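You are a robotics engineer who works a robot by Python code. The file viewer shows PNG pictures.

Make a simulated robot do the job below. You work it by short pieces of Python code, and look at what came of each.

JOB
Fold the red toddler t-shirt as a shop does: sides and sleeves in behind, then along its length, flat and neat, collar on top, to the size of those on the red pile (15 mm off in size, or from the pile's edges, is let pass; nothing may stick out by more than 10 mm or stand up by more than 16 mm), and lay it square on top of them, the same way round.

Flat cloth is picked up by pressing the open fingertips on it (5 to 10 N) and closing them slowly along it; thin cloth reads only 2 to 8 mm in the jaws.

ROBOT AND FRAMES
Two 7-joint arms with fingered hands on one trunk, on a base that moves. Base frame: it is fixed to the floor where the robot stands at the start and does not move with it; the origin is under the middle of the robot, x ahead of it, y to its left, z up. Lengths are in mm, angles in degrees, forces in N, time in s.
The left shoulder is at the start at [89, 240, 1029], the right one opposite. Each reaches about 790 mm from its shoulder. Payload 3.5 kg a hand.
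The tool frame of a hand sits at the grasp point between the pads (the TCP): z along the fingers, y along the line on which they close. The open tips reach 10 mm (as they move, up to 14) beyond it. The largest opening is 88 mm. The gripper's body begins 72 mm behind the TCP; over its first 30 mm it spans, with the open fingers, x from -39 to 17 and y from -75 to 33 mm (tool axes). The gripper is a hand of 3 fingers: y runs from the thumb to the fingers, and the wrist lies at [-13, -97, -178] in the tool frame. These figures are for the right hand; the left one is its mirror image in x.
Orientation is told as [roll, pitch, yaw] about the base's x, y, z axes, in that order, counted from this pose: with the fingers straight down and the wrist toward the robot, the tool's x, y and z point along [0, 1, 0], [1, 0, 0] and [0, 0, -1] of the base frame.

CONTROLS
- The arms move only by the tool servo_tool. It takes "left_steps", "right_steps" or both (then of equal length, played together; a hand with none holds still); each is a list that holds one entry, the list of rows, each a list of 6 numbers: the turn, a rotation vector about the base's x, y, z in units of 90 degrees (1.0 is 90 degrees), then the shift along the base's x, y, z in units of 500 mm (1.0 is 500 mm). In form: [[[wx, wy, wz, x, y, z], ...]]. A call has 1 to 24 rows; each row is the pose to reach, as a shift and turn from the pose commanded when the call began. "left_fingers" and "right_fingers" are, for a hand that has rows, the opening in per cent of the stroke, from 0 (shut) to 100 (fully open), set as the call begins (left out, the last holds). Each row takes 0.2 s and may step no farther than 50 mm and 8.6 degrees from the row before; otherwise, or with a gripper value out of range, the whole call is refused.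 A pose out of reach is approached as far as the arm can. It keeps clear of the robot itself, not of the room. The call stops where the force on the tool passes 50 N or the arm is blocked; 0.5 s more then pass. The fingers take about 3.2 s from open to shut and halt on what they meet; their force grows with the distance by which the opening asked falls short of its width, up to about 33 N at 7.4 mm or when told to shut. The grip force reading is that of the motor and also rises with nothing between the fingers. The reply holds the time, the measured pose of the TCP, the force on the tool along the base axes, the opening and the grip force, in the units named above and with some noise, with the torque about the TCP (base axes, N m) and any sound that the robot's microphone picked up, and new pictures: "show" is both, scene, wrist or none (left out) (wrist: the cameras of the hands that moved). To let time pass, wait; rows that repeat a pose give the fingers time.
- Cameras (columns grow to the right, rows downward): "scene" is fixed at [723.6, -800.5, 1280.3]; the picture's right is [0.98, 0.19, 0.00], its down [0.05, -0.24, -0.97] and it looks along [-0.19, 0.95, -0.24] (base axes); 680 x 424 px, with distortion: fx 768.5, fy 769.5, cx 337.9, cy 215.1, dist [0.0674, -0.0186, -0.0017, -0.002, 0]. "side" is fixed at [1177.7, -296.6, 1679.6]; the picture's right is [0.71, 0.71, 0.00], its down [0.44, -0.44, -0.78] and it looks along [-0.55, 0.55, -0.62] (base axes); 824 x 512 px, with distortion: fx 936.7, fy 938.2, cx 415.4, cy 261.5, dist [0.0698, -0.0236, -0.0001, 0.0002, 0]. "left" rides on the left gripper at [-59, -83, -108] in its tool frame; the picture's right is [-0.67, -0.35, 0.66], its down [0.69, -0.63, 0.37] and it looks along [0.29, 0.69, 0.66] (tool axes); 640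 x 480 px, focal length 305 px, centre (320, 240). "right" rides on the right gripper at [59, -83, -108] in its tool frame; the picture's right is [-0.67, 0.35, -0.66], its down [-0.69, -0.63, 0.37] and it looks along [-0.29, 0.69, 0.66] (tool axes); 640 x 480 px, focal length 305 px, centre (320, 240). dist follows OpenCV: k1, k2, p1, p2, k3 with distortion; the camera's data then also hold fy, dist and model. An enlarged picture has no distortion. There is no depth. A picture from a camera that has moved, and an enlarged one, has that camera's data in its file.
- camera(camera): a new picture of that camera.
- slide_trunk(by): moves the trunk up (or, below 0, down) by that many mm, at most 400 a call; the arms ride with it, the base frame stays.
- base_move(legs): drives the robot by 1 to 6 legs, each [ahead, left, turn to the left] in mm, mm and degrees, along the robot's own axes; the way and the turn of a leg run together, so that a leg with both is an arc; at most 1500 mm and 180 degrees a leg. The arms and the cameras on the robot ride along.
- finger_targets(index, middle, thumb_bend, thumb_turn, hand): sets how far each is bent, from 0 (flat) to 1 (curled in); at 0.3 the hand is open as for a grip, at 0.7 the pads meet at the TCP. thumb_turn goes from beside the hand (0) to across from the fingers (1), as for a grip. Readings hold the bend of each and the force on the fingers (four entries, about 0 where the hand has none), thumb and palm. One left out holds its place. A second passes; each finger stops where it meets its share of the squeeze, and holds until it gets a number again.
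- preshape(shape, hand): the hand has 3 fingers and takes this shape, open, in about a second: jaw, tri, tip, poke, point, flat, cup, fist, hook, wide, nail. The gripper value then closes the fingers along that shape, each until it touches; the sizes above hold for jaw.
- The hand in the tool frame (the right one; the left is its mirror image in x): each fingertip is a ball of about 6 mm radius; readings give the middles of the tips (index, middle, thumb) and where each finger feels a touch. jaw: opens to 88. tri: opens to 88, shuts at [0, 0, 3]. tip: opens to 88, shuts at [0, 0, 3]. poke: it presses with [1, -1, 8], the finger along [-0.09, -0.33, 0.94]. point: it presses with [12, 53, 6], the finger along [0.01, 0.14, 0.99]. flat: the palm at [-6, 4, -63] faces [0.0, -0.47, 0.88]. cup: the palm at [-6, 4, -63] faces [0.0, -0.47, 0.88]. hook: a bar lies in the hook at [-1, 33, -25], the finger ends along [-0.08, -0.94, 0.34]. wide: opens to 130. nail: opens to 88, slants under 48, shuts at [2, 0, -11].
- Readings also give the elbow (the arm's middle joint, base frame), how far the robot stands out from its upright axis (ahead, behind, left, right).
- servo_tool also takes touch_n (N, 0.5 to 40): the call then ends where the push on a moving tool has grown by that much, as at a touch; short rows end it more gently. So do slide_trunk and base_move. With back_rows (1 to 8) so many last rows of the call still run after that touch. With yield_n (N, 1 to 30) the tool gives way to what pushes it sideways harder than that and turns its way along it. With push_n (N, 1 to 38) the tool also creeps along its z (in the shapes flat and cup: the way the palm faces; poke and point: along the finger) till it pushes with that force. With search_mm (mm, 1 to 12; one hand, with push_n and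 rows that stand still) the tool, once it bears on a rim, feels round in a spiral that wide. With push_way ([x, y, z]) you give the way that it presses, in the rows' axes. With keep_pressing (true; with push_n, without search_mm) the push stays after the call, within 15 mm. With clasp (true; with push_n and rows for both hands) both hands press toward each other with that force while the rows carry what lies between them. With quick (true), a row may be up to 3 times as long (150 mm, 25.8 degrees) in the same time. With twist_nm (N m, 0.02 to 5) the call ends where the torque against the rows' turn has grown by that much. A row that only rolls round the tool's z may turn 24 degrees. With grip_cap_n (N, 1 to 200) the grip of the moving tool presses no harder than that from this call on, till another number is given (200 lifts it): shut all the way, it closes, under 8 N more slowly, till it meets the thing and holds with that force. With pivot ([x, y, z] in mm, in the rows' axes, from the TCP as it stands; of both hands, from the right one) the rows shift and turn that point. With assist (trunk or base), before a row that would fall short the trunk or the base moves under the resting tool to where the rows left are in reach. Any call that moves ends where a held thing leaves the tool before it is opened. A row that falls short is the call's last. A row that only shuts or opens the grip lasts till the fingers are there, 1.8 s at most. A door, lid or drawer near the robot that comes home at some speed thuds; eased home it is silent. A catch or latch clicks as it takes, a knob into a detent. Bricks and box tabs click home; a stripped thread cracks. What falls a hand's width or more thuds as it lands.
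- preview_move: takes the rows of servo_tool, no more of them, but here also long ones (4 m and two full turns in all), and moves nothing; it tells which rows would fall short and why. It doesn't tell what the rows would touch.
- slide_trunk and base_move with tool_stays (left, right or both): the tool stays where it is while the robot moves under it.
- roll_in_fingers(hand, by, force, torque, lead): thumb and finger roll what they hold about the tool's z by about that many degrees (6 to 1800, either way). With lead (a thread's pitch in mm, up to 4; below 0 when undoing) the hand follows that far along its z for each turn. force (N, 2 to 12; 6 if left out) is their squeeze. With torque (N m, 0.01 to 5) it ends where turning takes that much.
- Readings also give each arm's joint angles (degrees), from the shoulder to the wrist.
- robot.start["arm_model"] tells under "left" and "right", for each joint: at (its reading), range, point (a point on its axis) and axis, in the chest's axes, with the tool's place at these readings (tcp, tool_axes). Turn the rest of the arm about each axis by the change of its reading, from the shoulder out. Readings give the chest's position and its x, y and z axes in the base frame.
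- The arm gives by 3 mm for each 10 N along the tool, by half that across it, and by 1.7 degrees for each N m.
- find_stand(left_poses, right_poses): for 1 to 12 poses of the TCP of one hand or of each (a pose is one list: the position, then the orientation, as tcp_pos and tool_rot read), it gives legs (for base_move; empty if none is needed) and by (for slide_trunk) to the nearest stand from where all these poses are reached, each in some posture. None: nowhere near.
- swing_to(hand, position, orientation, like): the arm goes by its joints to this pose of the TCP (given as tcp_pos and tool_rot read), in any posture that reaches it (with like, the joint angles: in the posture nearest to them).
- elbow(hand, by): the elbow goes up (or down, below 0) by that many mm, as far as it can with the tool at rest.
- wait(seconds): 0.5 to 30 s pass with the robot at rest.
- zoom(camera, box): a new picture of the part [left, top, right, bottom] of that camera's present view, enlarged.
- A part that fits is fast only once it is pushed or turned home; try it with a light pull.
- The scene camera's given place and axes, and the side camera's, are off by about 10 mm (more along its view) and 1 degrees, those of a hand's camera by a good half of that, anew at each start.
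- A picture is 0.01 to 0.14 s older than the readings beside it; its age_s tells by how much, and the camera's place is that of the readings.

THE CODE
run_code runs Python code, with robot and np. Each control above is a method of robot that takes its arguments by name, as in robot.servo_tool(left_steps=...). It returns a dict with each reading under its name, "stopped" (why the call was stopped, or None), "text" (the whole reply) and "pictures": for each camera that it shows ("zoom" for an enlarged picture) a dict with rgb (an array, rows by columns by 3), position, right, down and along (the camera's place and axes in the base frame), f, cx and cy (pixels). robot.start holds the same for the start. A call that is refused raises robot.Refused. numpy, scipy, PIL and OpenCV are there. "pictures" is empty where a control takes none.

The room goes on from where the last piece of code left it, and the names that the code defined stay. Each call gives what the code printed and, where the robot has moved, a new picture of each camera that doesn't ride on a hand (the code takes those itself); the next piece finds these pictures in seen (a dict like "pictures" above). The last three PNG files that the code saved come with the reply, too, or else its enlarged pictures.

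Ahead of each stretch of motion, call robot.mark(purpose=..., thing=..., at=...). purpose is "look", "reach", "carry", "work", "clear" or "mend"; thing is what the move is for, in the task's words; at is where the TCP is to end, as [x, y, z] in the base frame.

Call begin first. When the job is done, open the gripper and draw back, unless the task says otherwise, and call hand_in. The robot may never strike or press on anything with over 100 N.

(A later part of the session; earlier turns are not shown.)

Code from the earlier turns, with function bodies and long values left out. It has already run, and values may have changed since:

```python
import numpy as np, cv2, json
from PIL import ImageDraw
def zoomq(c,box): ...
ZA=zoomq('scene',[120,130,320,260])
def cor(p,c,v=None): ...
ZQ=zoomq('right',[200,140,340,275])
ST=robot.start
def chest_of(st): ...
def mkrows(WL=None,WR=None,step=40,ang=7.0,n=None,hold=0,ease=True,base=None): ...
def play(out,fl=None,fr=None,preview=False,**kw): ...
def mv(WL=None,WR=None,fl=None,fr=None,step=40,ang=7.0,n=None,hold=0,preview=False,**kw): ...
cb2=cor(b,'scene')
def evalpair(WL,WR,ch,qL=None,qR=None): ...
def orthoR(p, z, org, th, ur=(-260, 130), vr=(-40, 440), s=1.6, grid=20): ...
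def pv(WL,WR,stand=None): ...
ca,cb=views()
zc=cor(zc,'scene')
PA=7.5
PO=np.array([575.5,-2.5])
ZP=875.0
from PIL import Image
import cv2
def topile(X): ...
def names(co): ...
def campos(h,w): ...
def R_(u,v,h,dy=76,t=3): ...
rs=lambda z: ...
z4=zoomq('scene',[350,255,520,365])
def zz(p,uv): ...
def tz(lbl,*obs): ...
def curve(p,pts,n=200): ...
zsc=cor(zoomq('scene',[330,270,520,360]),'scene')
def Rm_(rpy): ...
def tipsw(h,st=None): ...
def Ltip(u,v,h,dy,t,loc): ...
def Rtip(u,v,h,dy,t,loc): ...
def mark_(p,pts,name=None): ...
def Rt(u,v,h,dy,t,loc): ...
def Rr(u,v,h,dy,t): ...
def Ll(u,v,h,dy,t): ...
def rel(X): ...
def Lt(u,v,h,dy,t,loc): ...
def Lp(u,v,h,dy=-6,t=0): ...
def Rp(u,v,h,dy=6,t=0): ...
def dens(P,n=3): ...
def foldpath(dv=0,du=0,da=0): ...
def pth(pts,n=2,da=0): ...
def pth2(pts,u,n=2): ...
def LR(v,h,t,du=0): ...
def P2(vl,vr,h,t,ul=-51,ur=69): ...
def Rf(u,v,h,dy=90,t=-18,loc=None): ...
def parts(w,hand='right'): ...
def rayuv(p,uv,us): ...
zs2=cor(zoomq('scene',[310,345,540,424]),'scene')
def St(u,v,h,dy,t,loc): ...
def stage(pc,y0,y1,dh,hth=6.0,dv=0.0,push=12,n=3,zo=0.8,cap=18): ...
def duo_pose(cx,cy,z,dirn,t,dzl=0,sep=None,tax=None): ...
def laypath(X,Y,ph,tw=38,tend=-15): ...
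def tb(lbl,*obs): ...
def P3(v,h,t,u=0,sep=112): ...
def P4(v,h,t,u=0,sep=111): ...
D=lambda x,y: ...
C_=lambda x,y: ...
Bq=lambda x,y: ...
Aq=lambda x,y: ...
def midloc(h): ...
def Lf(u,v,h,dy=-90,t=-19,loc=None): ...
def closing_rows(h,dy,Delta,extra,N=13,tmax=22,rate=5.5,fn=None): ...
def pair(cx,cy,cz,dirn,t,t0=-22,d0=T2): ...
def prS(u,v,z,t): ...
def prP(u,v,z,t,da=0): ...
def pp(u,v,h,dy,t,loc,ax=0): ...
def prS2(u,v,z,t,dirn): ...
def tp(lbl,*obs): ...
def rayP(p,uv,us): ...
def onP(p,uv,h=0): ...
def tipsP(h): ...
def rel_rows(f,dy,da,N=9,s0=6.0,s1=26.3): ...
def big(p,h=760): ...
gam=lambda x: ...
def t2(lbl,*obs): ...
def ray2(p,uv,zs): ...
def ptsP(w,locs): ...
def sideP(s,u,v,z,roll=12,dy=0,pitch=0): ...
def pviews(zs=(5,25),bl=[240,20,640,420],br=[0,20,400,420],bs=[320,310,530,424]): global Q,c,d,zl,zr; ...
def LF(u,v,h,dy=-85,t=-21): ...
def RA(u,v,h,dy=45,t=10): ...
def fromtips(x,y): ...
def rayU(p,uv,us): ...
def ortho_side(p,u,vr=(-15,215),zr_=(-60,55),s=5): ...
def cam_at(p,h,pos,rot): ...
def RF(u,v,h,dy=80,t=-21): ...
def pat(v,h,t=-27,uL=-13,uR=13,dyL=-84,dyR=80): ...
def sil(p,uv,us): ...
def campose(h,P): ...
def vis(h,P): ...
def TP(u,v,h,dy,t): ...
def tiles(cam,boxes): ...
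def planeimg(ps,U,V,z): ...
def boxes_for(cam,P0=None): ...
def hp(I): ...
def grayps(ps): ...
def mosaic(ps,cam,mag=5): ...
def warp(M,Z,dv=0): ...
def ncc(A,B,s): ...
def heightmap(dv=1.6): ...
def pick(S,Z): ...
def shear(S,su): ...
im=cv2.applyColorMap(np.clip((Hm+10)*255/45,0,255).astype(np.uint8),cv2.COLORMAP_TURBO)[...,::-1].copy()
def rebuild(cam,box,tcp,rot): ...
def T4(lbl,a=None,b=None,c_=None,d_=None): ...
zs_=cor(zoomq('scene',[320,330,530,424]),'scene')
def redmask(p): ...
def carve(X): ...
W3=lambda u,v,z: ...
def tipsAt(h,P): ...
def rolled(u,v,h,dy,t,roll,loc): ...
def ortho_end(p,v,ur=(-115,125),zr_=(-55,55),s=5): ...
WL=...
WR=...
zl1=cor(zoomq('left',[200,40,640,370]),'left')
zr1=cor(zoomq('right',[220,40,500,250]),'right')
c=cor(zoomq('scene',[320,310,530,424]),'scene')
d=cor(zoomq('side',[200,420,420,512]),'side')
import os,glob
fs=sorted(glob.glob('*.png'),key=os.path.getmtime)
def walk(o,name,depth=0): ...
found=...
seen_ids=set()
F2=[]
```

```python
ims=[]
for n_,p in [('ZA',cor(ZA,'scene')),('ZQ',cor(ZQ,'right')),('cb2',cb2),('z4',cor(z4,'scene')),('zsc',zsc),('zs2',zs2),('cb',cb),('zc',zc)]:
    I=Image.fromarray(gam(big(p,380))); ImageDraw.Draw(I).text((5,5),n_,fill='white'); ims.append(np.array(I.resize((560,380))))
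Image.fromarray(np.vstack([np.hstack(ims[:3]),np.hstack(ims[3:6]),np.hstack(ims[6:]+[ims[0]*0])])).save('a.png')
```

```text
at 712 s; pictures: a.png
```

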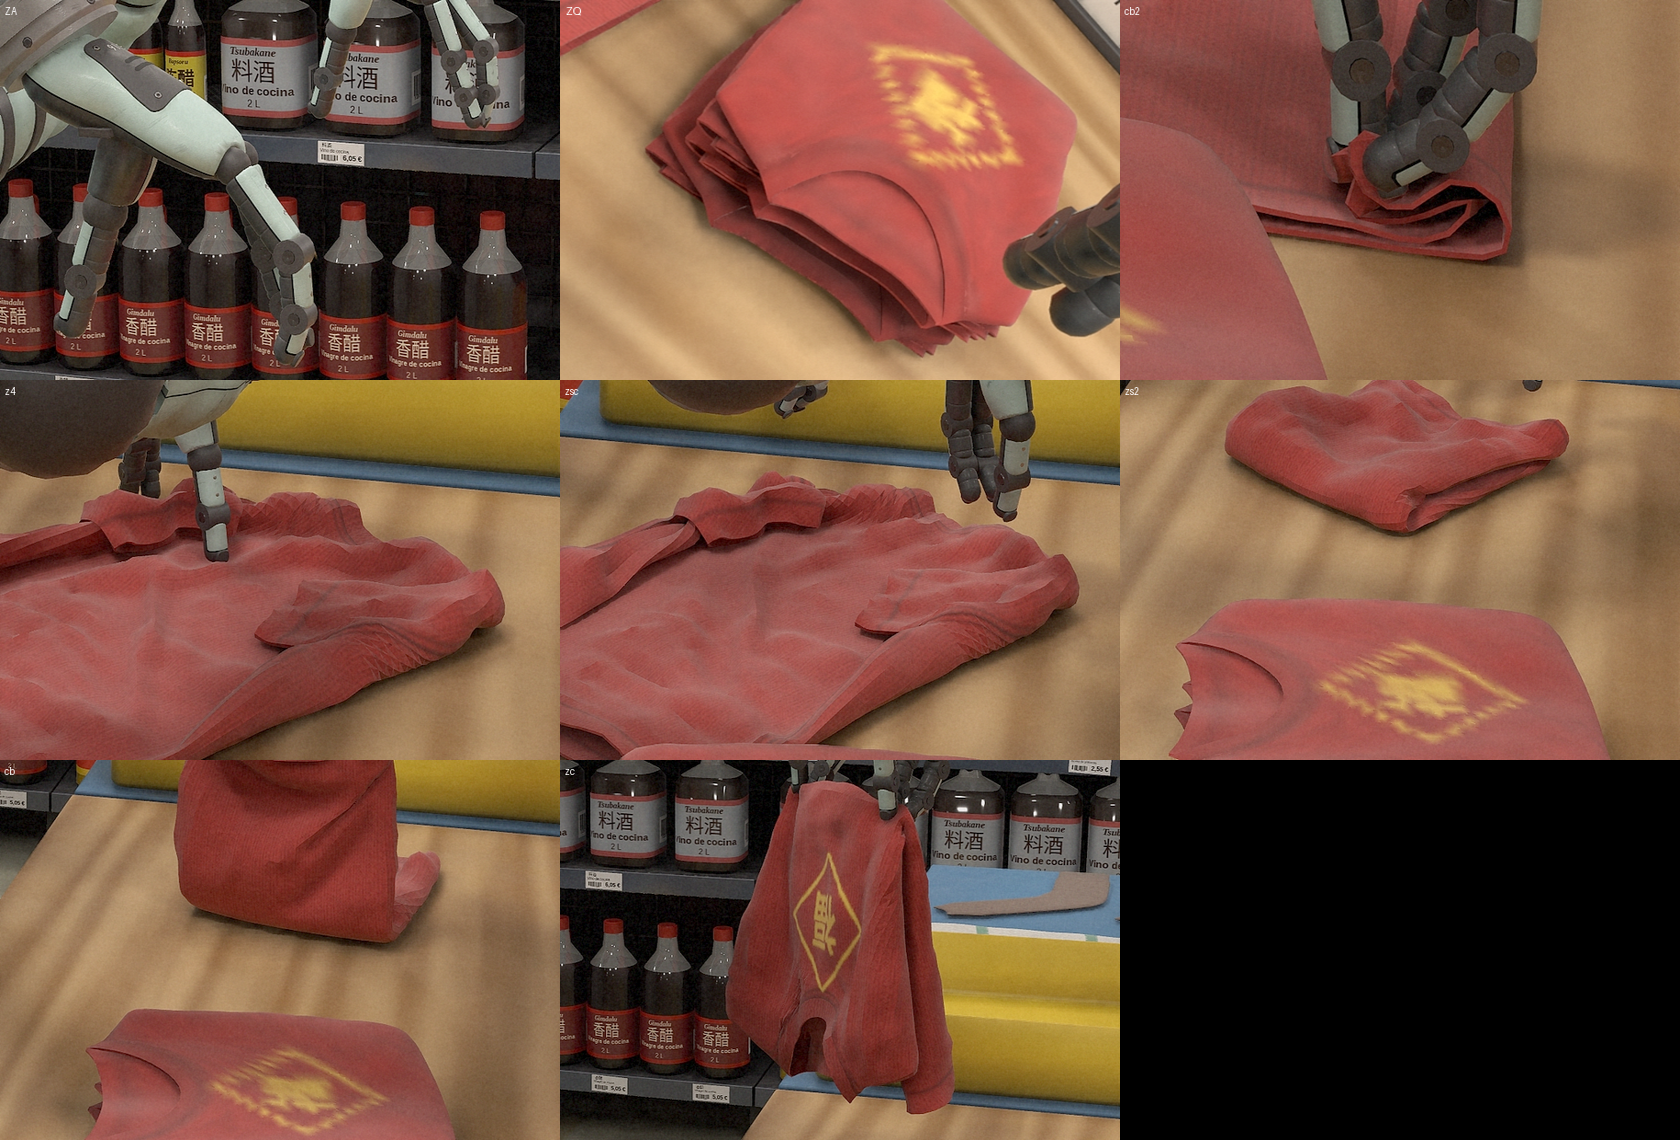

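```python
o1=gam(np.array(orthoR(zs2,ZP-4,np.array(PO[:2],float),PA,(-115,100),(-15,220),3.4,10)))
o2=gam(np.array(orthoR(zs_,ZP+3,np.array(PO[:2],float),PA,(-115,100),(-15,220),3.4,10)))
o3=gam(np.array(orthoR(cor(ZQ,'right'),ZP-4,np.array(PO[:2],float),PA,(-115,100),(-15,220),3.4,10)))
o4=gam(np.array(orthoR(cb,ZP-4,np.array(PO[:2],float),PA,(-115,100),(-15,220),3.4,10)))
Image.fromarray(np.vstack([np.hstack([o1,o2]),np.hstack([o3,o4])])).save('o.png')
```

```text
at 712 s; pictures: o.png
```

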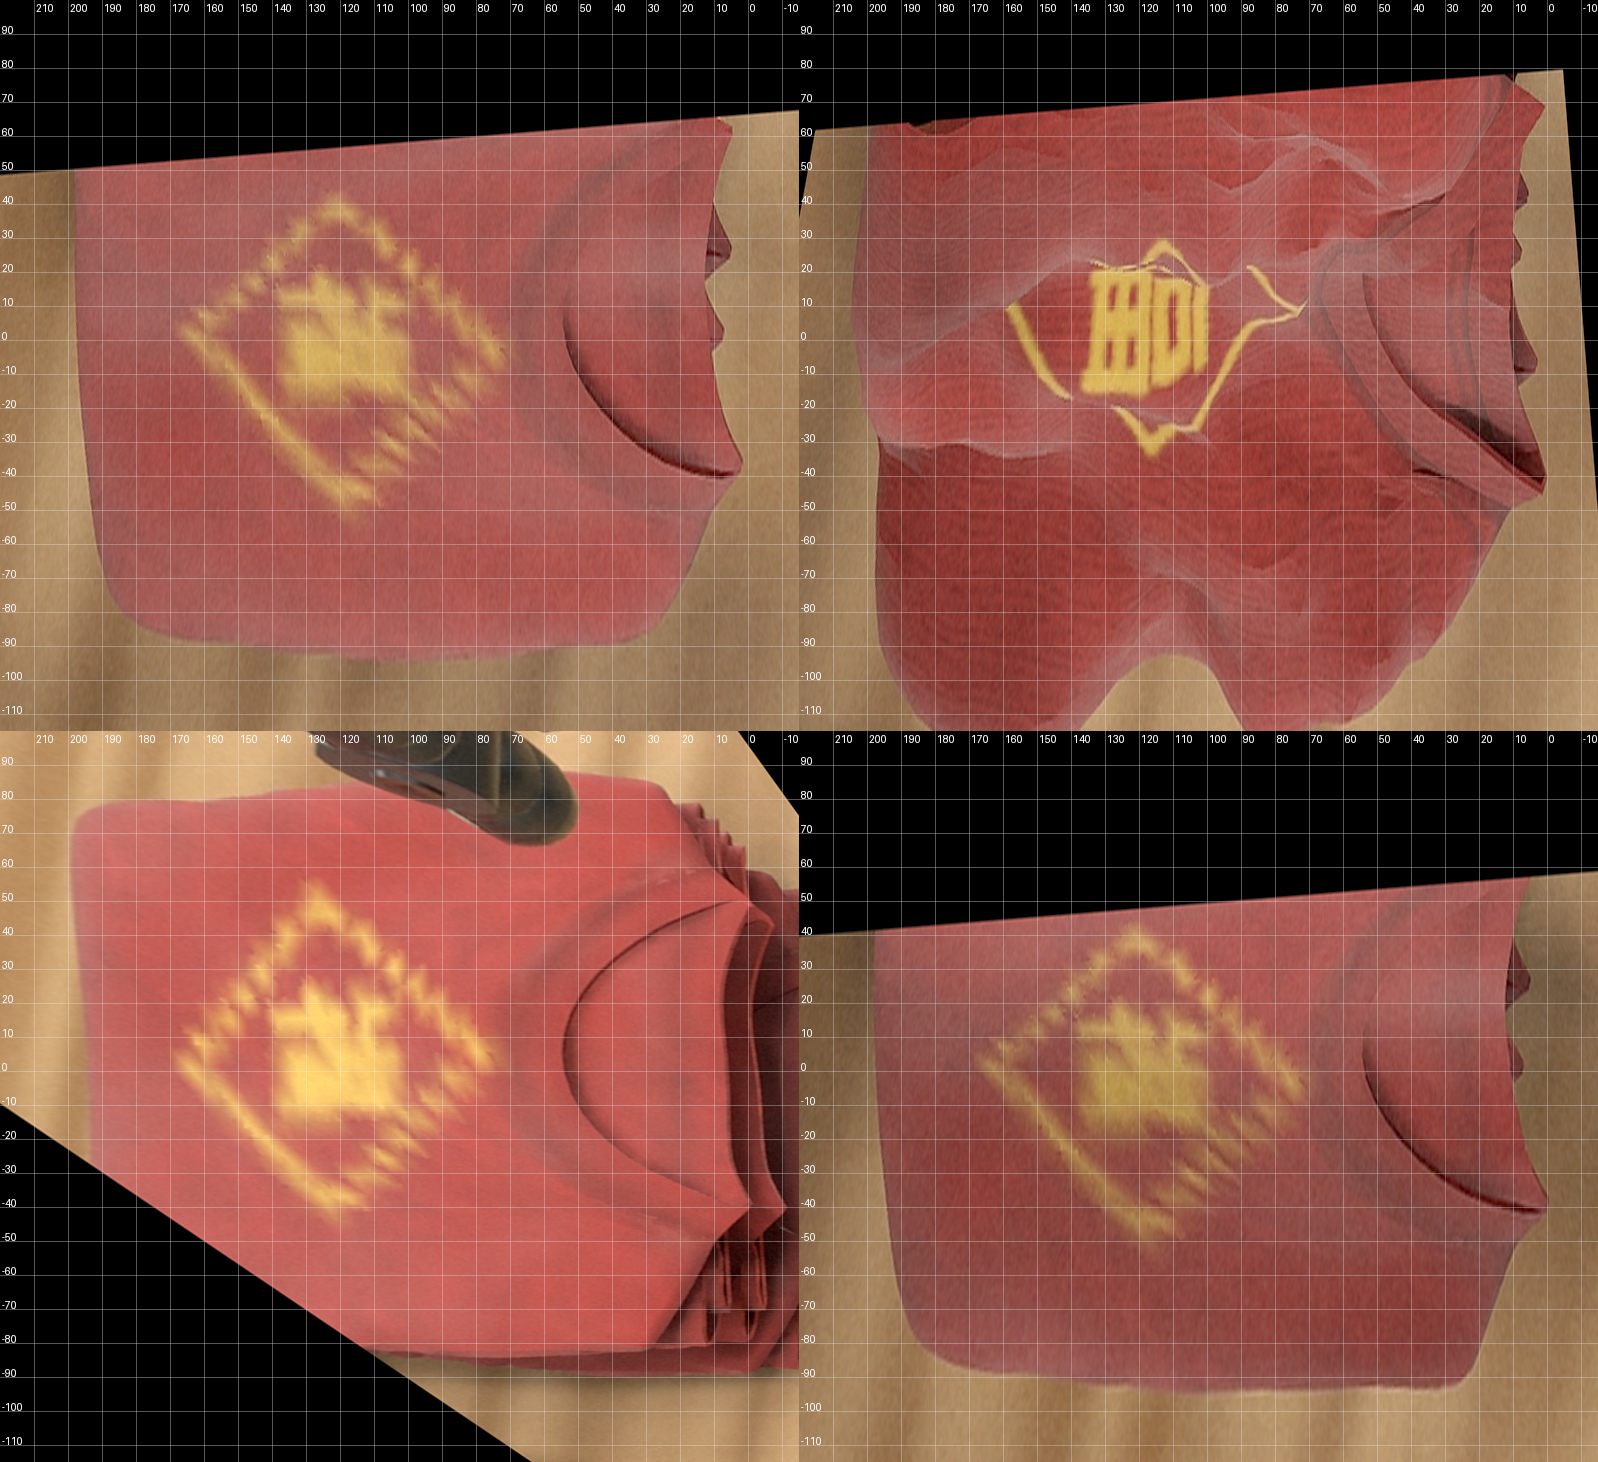

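```python
WL=[LF(-50,156,52,-31,-19),LF(-38,155,68,-41,-5),LF(-26,153,79,-52,10),LF(-20,152,82,-60,20),LF(-20,152,82,-60,20),LF(-20,152,82,-60,20),LF(-20,152,82,-60,20)]
WR=[RF(110,105,40,71,-13),RF(76,150,50,63,-19),RF(44,176,44,58,-23),RF(36,180,28,57,-24),RF(36,179,12,57,-24),RF(36,177,-1,57,-24),RF(36,176,-9,57,-24)]
print(evalpair(WL,WR,chest_of(ST),ST['left_joint angles'],ST['right_joint angles']),tipsAt('right',WR[-1]).tolist())
pv(WL,WR)
```

```text
(34, 0, 134) [[35.5, 165.8, -2.9], [38.0, 186.2, -2.2], [54.9, 124.5, 1.5]]
['every row is in reach']
at 712 s; pictures: scene, side
```

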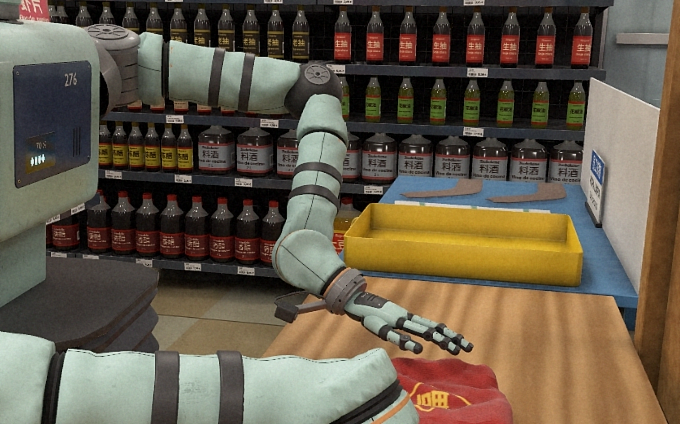

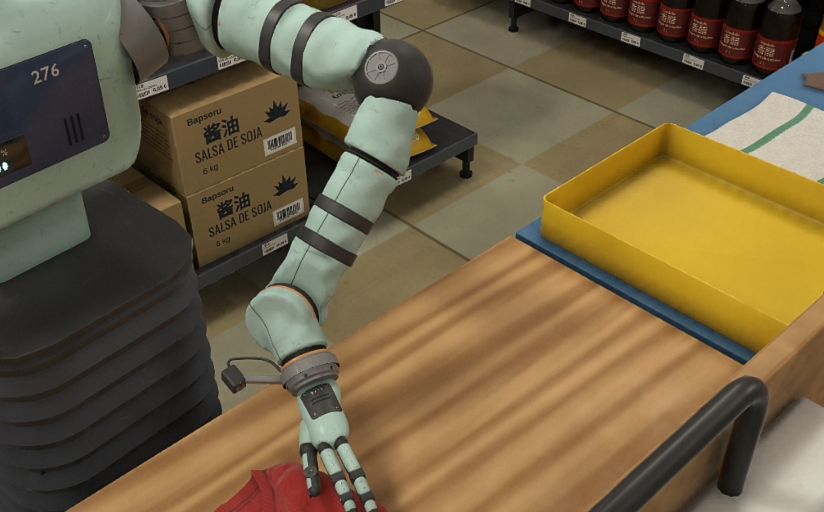

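```python
WR=[RF(110,105,40,71,-13),RF(76,148,50,63,-19),RF(44,173,44,58,-23),RF(38,177,28,57,-24),RF(38,176,12,57,-24),RF(38,174,-1,57,-24),RF(38,173,-9,57,-24)]
robot.mark(purpose='work',thing='red toddler t-shirt (pat the fold end flat)',at=[round(x) for x in WR[-1][:3]])
o1=mkrows(WL[:4],WR[:4],30,5.5)
o2=mkrows(WL[4:],WR[4:],12,5.5,hold=2,base={'left':(np.array(WL[3][:3]),np.array(WL[3][3:])),'right':(np.array(WR[3][:3]),np.array(WR[3][3:]))})
out={h:np.vstack([o1[h],o2[h]]) for h in o1}; print(len(out['left']))
r=play(out)
print(tipsP('left'),tipsP('right'))
zl=cor(zoomq('left',[220,0,640,340]),'left'); zr=cor(zoomq('right',[0,20,400,420]),'right'); c=cor(zoomq('scene',[320,310,530,424]),'scene')
print('cams',topile(zl['position']),topile(zr['position']))
Image.fromarray(np.hstack([gam(big(zl,600)),gam(big(zr,600))])).save('zh.png')
Image.fromarray(gam(np.array(orthoR(zl,ZP+5,np.array(PO[:2],float),PA,(-125,125),(-20,225),3.4,10)))).save('o.png')
```

```text
19
t 715.5 stopped: None
left [671.5, 105.2, 974.4] [-0.4, 19.7, -52.7] F [0.5, -1.0, -0.5] w 80.6 g 0.0 ff [0.1, 0.0, 0.0, 0.1, 0.1, 0.1] q [ 124.   18. -146.   76.  -12.   35.  132.]
right [721.7, -82.3, 821.0] [-0.2, -24.2, 64.3] F [0.3, 1.0, 2.6] w 0.0 g 0.1 ff [0.1, 0.1, 0.1, 0.0, 0.0, 0.0] q [ 36.  34. -33.  66. 116. -49. -58.]
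  > left joints allow a turn about the tool's z of: [50.0, -10.0]
  > right joints allow a turn about the tool's z of: [20.0, -50.0]
[[-18.8 142.3  92.3]
 [-20.6 161.   85.4]
 [-28.1 108.5 120.5]] [[ 38.3 162.4  -2.5]
 [ 39.8 183.1  -1.5]
 [ 57.4 121.    1.7]]
cams [-103.8   31.3  237.1] [166.2  21.2  12.2]
at 716 s; pictures: scene, side, zh.png, o.png
```

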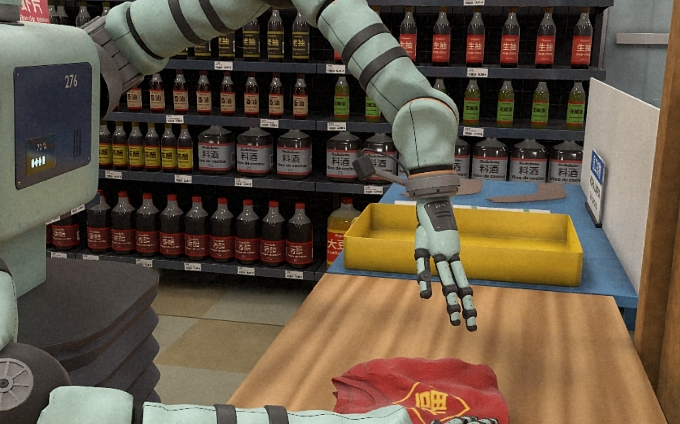

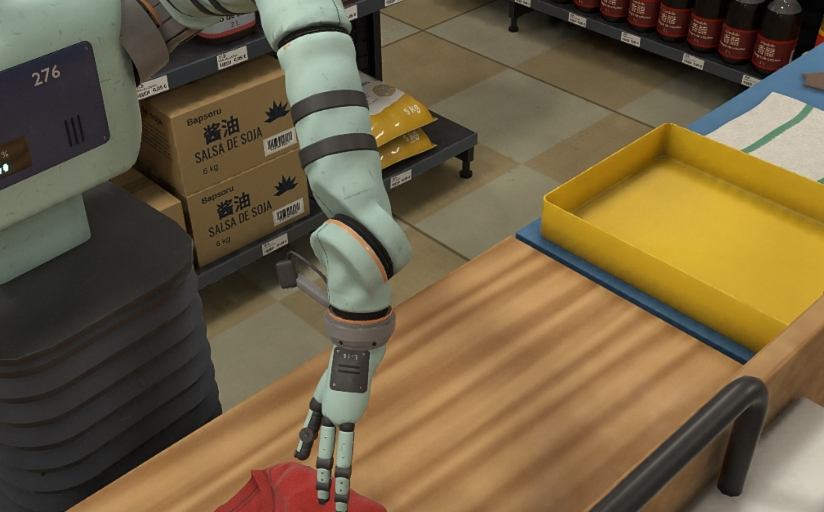

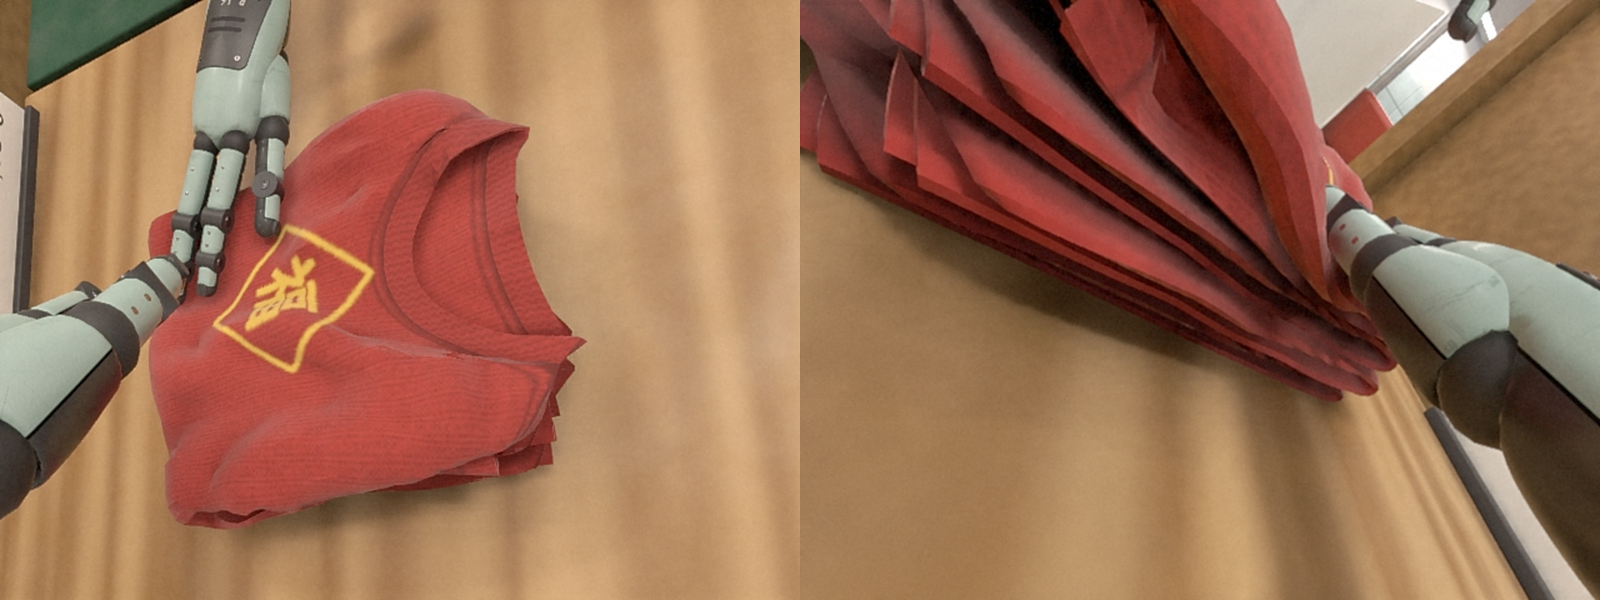

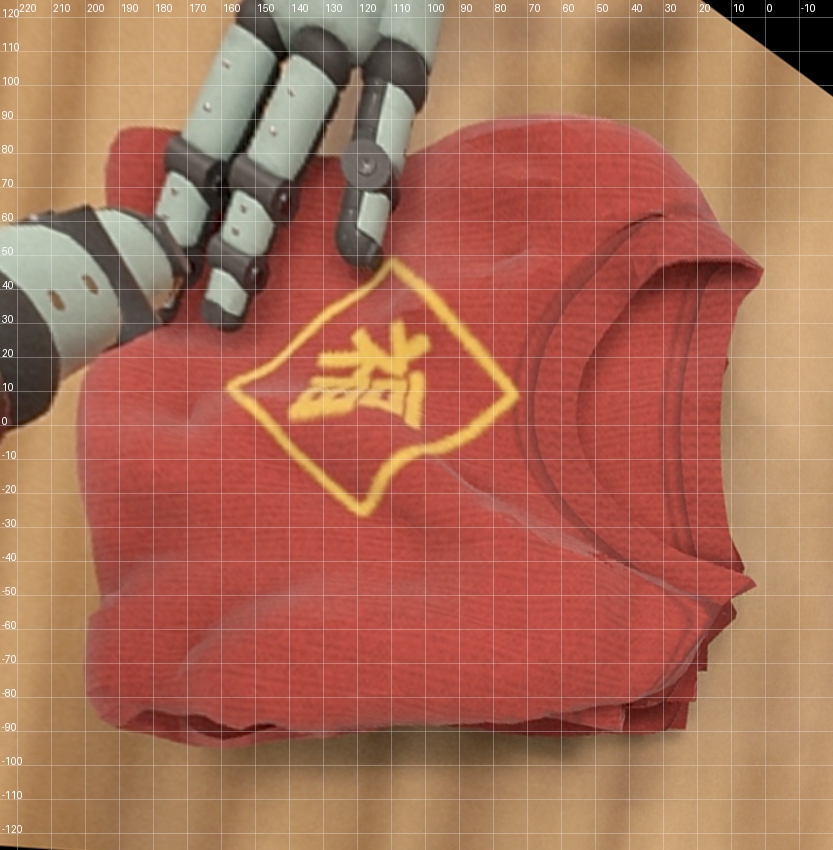

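```python
WR=[RF(38,173,8,57,-24),RF(38,173,34,57,-23),RF(32,167,58,58,-10),RF(22,157,76,59,7),RF(15,151,82,60,20)]
robot.mark(purpose='clear',thing='red toddler t-shirt',at=[round(x) for x in WR[-1][:3]])
r=mv(None,WR,step=28,ang=5.5)
zl=cor(zoomq('left',[220,0,640,340]),'left'); zr=cor(zoomq('right',[0,0,420,340]),'right'); zs_=cor(zoomq('scene',[320,330,530,424]),'scene'); zd_=cor(zoomq('side',[200,430,420,512]),'side')
print('cams',topile(zl['position']),topile(zr['position']))
Image.fromarray(np.hstack([gam(big(zl,700)),gam(big(zr,700))])).save('zh.png')
Image.fromarray(np.hstack([gam(big(zs_,500)),gam(big(zd_,500))])).save('zc.png')
ims=[gam(np.array(orthoR(p,ZP+5,np.array(PO[:2],float),PA,(-125,125),(-20,225),3.4,10))) for p in (zl,zr)]
Image.fromarray(np.hstack(ims)).save('o.png')
```

```text
t 718.8 stopped: None
left [671.7, 105.4, 974.4] [-0.4, 19.7, -52.7] F [0.4, -1.0, -0.4] w 0.0 g 0.1 ff [0.0, 0.0, 0.0, 0.1, 0.0, 0.0] q [ 124.   18. -146.   76.  -12.   35.  132.]
right [694.3, -77.2, 975.5] [0.3, 20.3, 67.5] F [1.1, 0.7, 1.1] w 0.0 g 0.0 ff [0.1, 0.0, 0.0, 0.1, 0.0, 0.0] q [ 75.  46. -64.  80. 112. -88.  10.]
  > right joints allow a turn about the tool's z of: [120.0, -60.0]
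cams [-104.1   31.4  237.1] [ 95.1  39.6 231.7]
at 719 s; pictures: scene, side, zh.png, zc.png, o.png
```

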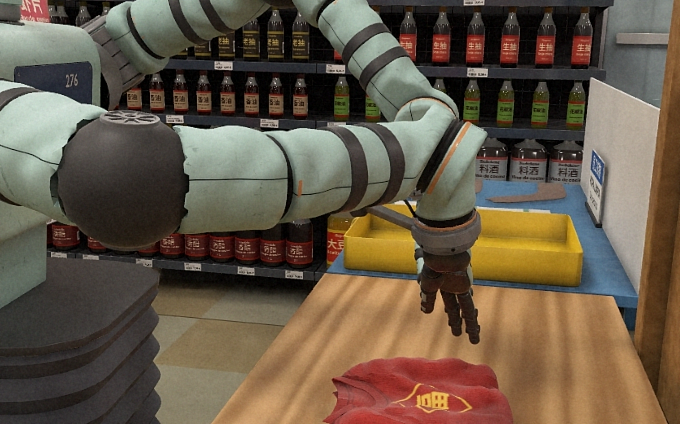

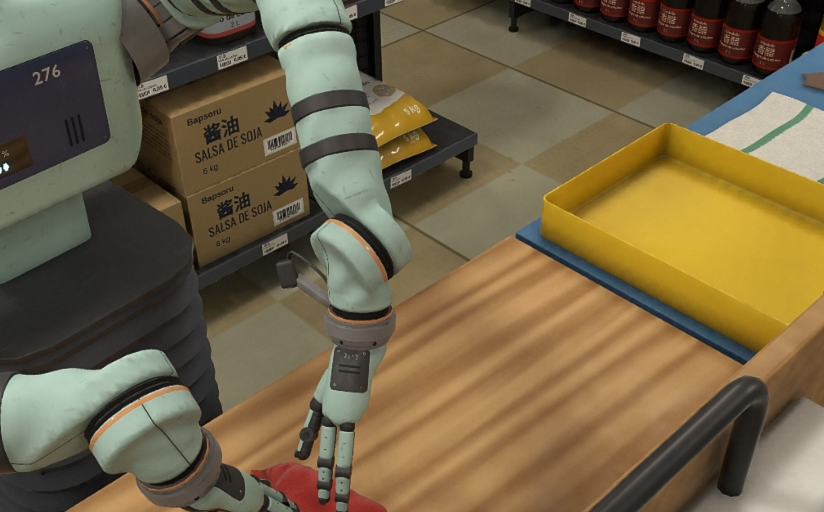

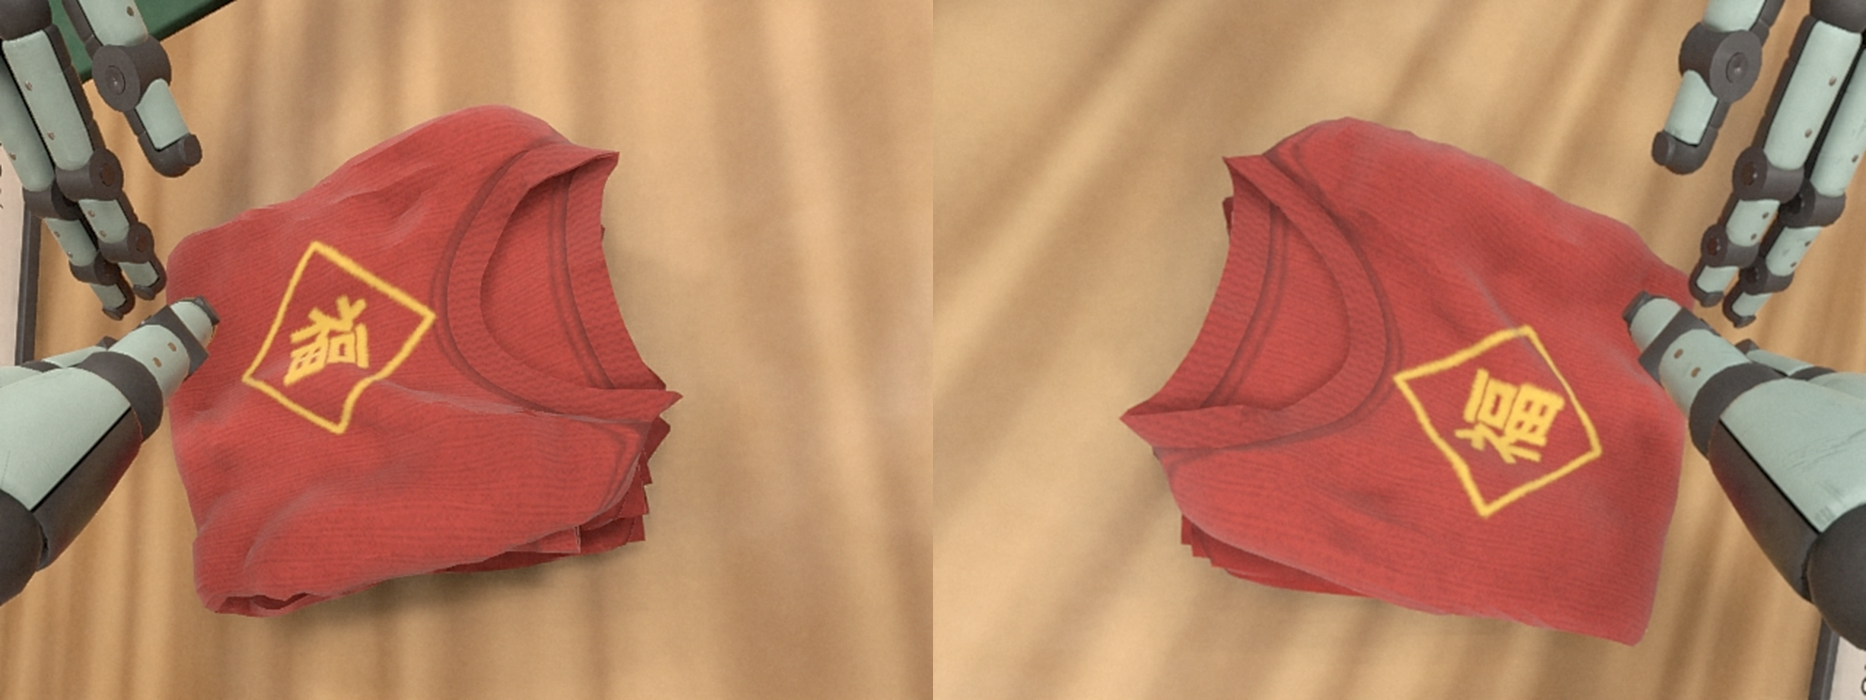

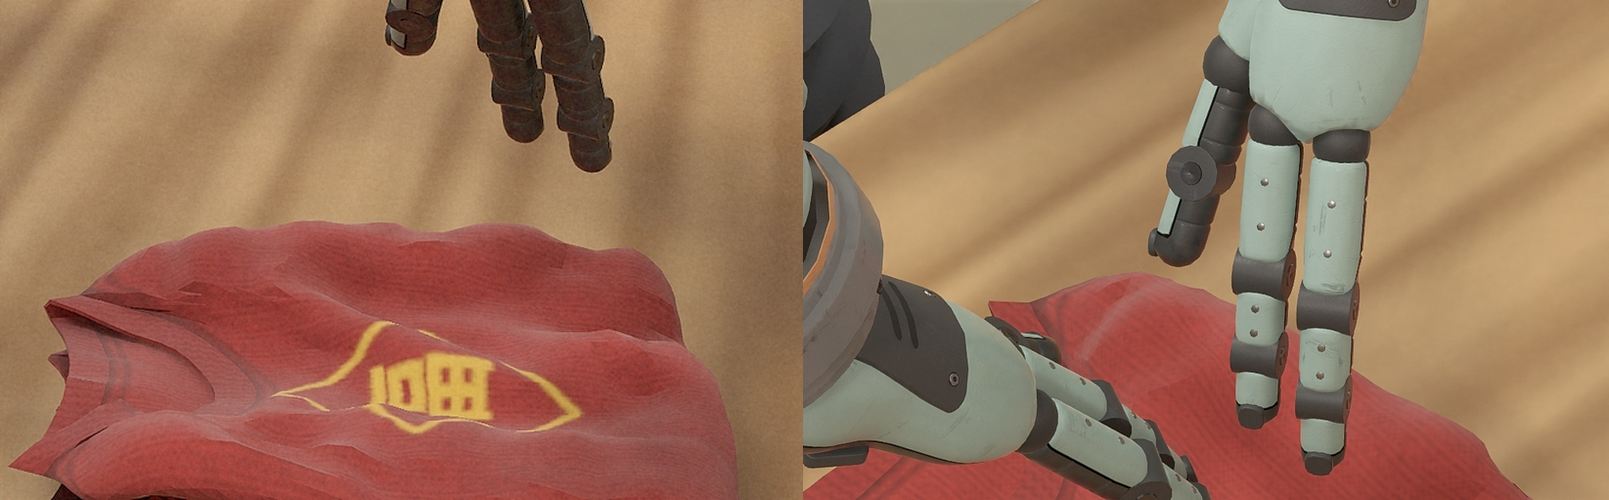

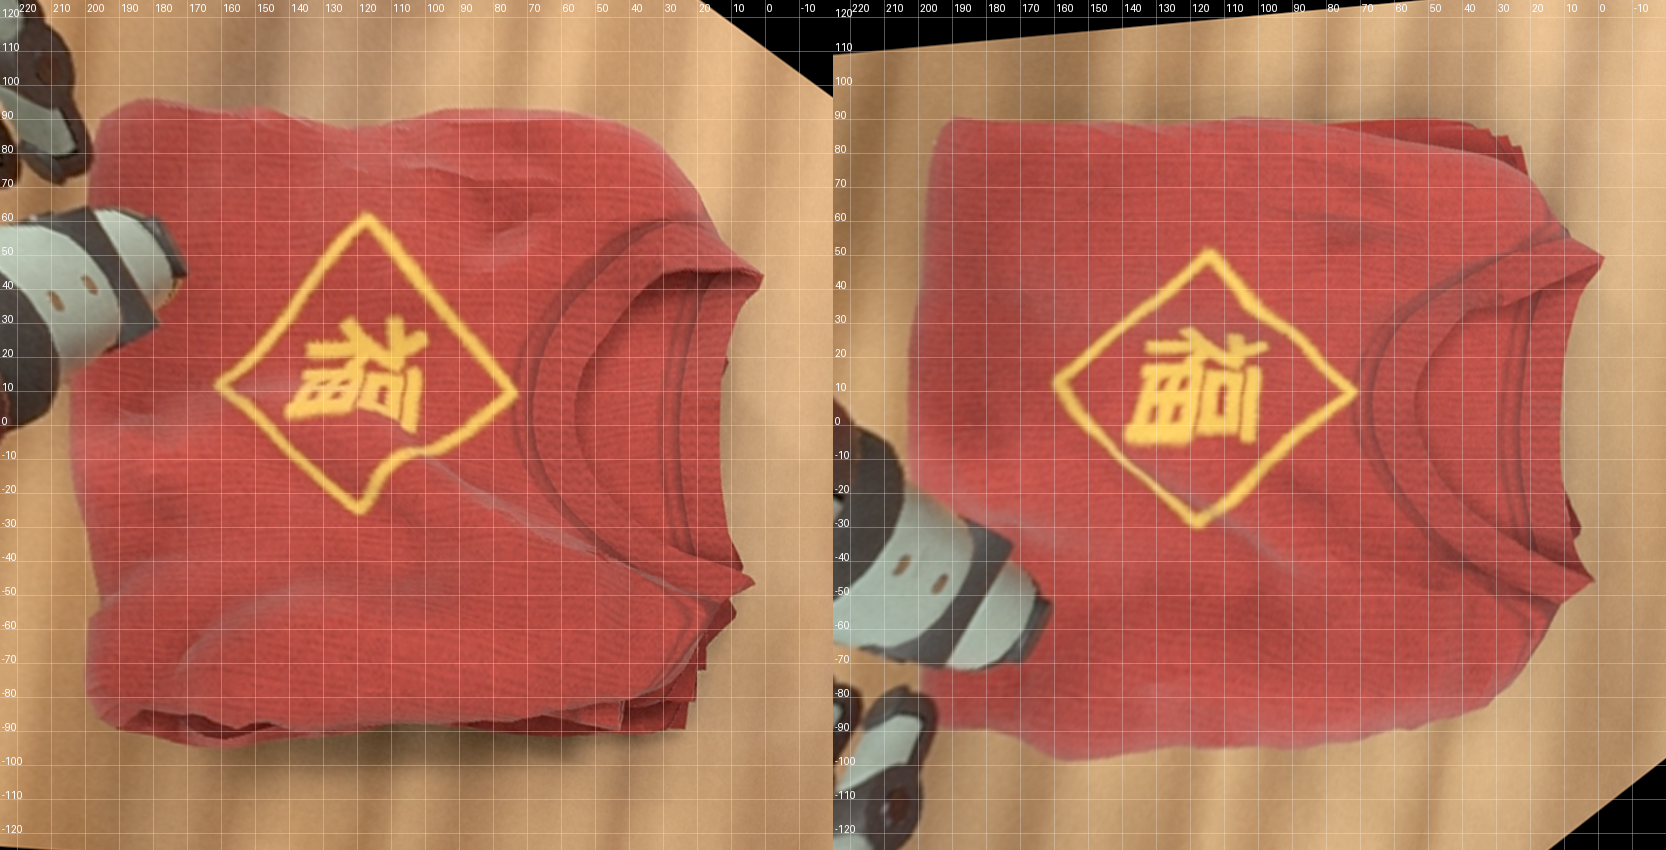

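```python
BL=boxes_for('left');BR=boxes_for('right')
TL=tiles('left',BL);TR=tiles('right',BR)
ML=mosaic(grayps(TL),'left');MR=mosaic(grayps(TR),'right')
sc=3; V,U=np.meshgrid(np.arange(212,-4,-1/sc),np.arange(100,-100,-1/sc))
for dv in (0.5,1,1.5,2,2.5):
    best=np.max([ncc(warp(ML,z,dv/2),warp(MR,z,-dv/2),8) for z in np.arange(0,26,0.5)],0)
    print(dv,[round(float(best[40+i*130:40+(i+1)*130,130+j*150:130+(j+1)*150].mean()),2) for i in range(4) for j in range(3)])
```

```text
0.5 [0.38, 0.37, 0.28, 0.52, 0.55, 0.41, 0.46, 0.4, 0.27, 0.37, 0.34, 0.28]
1 [0.45, 0.39, 0.29, 0.54, 0.62, 0.43, 0.51, 0.45, 0.39, 0.36, 0.39, 0.3]
1.5 [0.51, 0.44, 0.31, 0.54, 0.66, 0.47, 0.47, 0.47, 0.55, 0.34, 0.37, 0.31]
2 [0.47, 0.45, 0.34, 0.51, 0.62, 0.53, 0.42, 0.44, 0.58, 0.34, 0.33, 0.29]
2.5 [0.4, 0.4, 0.34, 0.48, 0.53, 0.45, 0.41, 0.4, 0.46, 0.34, 0.32, 0.27]
at 719 s; pictures: 2156_zoom.png, 2157_zoom.png, 2158_zoom.png
```

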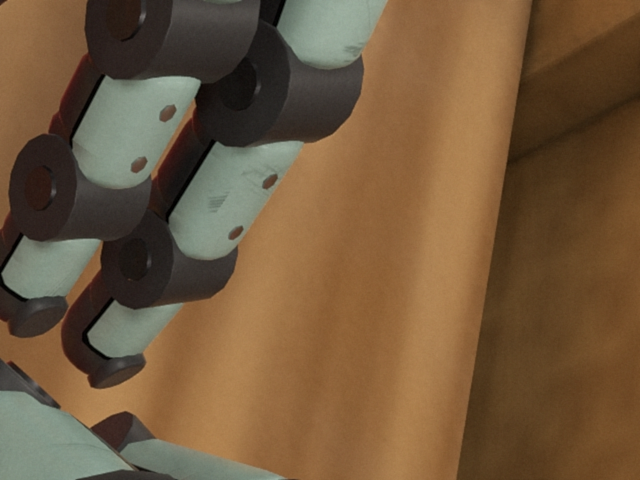

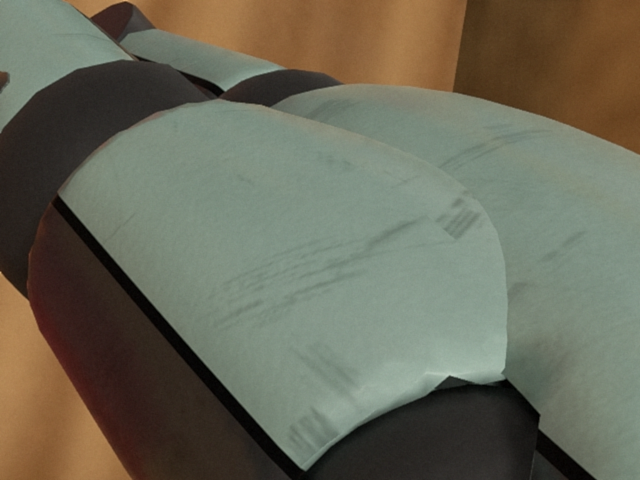

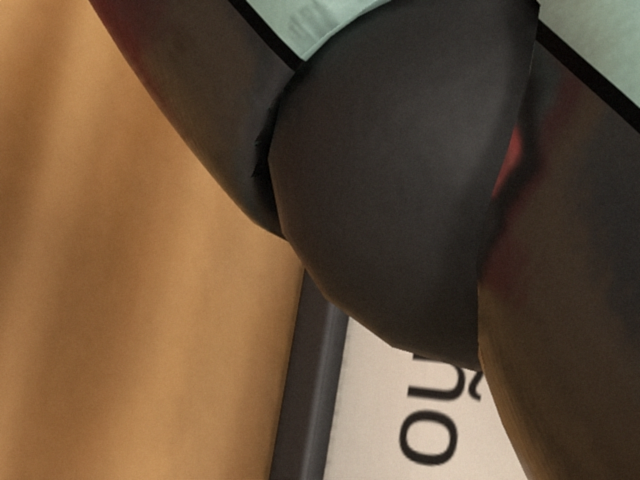

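```python
zs=np.arange(-10,34,0.5); dv=1.6
SL=np.stack([warp(ML,z,dv/2) for z in zs]);SR=np.stack([warp(MR,z,-dv/2) for z in zs])
P_=SL*SR; A2=SL*SL; B2=SR*SR
def shear2(S,su,back=False):
    out=np.zeros_like(S)
    for r_ in range(U.shape[0]): out[:,r_]=np.roll(S[:,r_],(1 if back else -1)*int(round(su*U[r_,0]/0.5)),0)
    return out
vol=np.full(P_.shape,-1,np.float32)
for su in (-0.65,-0.42,-0.2,0,0.2,0.42,0.65):
    G=lambda S:np.stack([cv2.GaussianBlur(x,(0,0),8) for x in shear2(S,su)])
    vol=np.maximum(vol,shear2(G(P_)/np.sqrt(G(A2)*G(B2)+1e-12),su,True))
vs=vol[:,::6,::6]; cost=1-vs; agg=np.zeros_like(cost); K=np.arange(len(zs)); pen=np.minimum(0.004*(K[:,None]-K[None])**2+0.01*np.abs(K[:,None]-K[None]),3).astype(np.float32)
for ax in (1,2):
    for fl_ in (0,1):
        C=np.moveaxis(cost,ax,1); C=C[:,::-1] if fl_ else C; L=np.zeros_like(C); L[:,0]=C[:,0]
        for i in range(1,C.shape[1]):
            m=(L[None,:,i-1]+pen[:,:,None]).min(1); L[:,i]=C[:,i]+m-m.min(0)
        L=L[:,::-1] if fl_ else L; agg+=np.moveaxis(L,1,ax)
k=agg.argmin(0); Hm=zs[k]; cf=np.take_along_axis(vs,k[None],0)[0]; Us=U[::6,::6];Vs=V[::6,::6]
print('    v',' '.join('%3d'%round(v) for v in Vs[0,11:-5:5]))
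for i in range(10,Us.shape[0]-5,5): print('%4d '%round(Us[i,0]),' '.join(('%3d'%round(Hm[i,j]) if cf[i,j]>0.4 else '  .') for j in range(11,Us.shape[1]-5,5)))
im=cv2.applyColorMap(np.clip((Hm+10)*255/45,0,255).astype(np.uint8),cv2.COLORMAP_TURBO)[...,::-1].copy(); im[cf<0.4]//=2
Image.fromarray(im).resize((864,800),Image.NEAREST).save('a.png')
views=[zs_,zd_]+TL+TR
vs_=[40,60,80,100,120,140,160,180]
Vq,Zq,Uq=np.meshgrid(vs_,np.arange(45,-30,-0.5),np.arange(-110,110,0.5),indexing='ij')
K2=carve(W3(Uq,Vq,Zq))
for i,v in enumerate(vs_): print(v,[(u,float(Zq[i,:,0][K2[i,:,(u+110)*2]].max())) for u in (-85,-75,-65,65,75,85) if K2[i,:,(u+110)*2].any()])
```

```text
v 190 180 170 160 150 140 130 120 110 100  90  80  70  60  50  40  30  20  10
  80   -8   6  16  14  15   .   .   .  10   .  16  16   .   .   .   2  -3  -4   .
  70   18  14  15  14  15  14  13   .  13   .  16  16   .  11  12  11   .   3   .
  60    .  14  14   .  16  15  14  16  15  15  15  12   .  18   .   .   .   .  -2
  50    .   .   .   .  16  14  14  16  16  16   .  10   .  14   .  18  -2   .   .
  40    .   .   .  11  12  10  13  14  14  16  13  13  14  12  12  10   .   .   0
  30    .   .   6   6   6   6   7   8  10  12  10  10   .   7   6   1   0   1   1
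  20    .   .   4   4   2   2   3   3   4   6   6   8   7   4   4   0   2   2   0
  10    .   .   4   5   6   6   7   6   4   4   4   5   4   2  -2   .   4   8   8
   0    .   .   .  10  10  11  13  14  11   5   4   3   1   0  -2   2   3   7   7
 -10    4   4   5   .   .  10  10   .  16   .   5   2   0   0   .   1   2   2   2
 -20    .   1  -6   .   .   8   8   9  14  16   .   .   2   1   2   0   0   0  -6
 -30    .   .  -6   .   .  10  10  10   9   .   6   .   .   .   3   3  -1   0   .
 -40   18   .   .   .   .   9  10  10  10   .  -1  -2   .   .   .   5   3   4   6
 -50    .  20   .   .   .   .   .   .  15   .   .   .  20  20  20   .   .   6   .
 -60    .   .   .   .   0   .  -4   0  10  22  22  23  22  12   .   .   .   .  -3
 -70    .   .   .   0  12   .   1  22  22  24  24  24  22   .   .   .   .   .  -6
 -80    .  -2   .   0  13   .   .   .   .  13  19   .  10   .   .   .   .   .   .
40 [(-85, 1.5), (-75, 11.5), (-65, 16.0), (65, 32.5), (75, 20.5), (85, 8.0)]
60 [(-85, 8.0), (-75, 17.5), (-65, 21.5), (65, 37.5), (75, 25.5), (85, 13.0)]
80 [(-85, 15.0), (-75, 20.0), (-65, 24.5), (65, 37.5), (75, 26.0), (85, 14.0)]
100 [(-85, 15.5), (-75, 19.5), (-65, 24.0), (65, 33.5), (75, 22.5), (85, 11.5)]
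120 [(-85, 13.5), (-75, 17.5), (-65, 22.0), (65, 34.0), (75, 20.0), (85, 7.5)]
140 [(-85, 17.0), (-75, 21.5), (-65, 26.0), (65, 37.5), (75, 26.5), (85, 13.5)]
160 [(-85, 14.0), (-75, 17.5), (-65, 21.5), (65, 40.5), (75, 28.5), (85, 14.5)]
180 [(-85, 9.5), (-75, 14.5), (-65, 19.0), (65, 31.5), (75, 24.0), (85, 16.0)]
at 719 s; pictures: a.png
```

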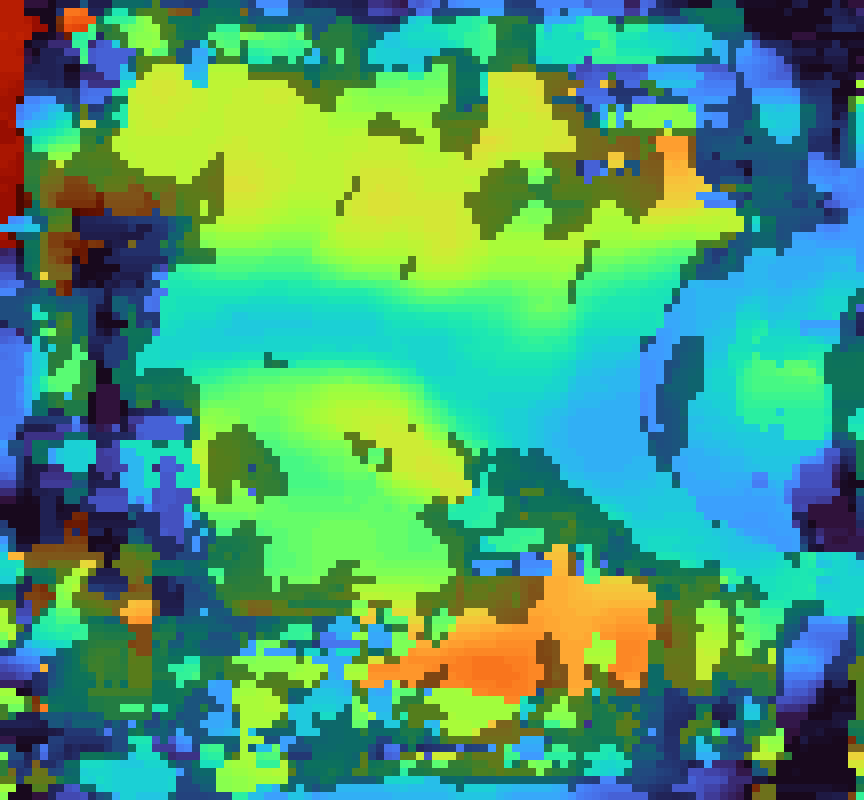

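```python
WL=[TP(-125,75,140,-54,12),TP(-185,-5,175,-42,-2)]
WR=[TP(125,75,140,54,12),TP(185,-5,175,42,-2)]
print(np.round(WL),np.round(WR))
o_=mkrows(WL,WR,40,5.5); print(len(o_['left']))
print(evalpair(list(o_['left']),list(o_['right']),chest_of(ST),ST['left_joint angles'],ST['right_joint angles']))
play(o_,preview=True)
```

```text
[[ 634.  131. 1015.    0.   12.  -46.]
 [ 546.  180. 1050.   -0.   -2.  -35.]] [[ 666. -117. 1015.    0.   12.   62.]
 [ 595. -187. 1050.    0.   -2.   50.]]
7
(37, 0, 84)
every row is in reach
left fingertips at the last pose, as now bent (base frame): [[607.0, 128.0, 1073.0], [624.0, 138.0, 1070.0], [565.0, 128.0, 1090.0]]
right fingertips at the last pose, as now bent (base frame): [[640.0, -119.0, 1074.0], [659.0, -125.0, 1070.0], [600.0, -129.0, 1090.0]]
at 719 s; pictures: scene, side
```

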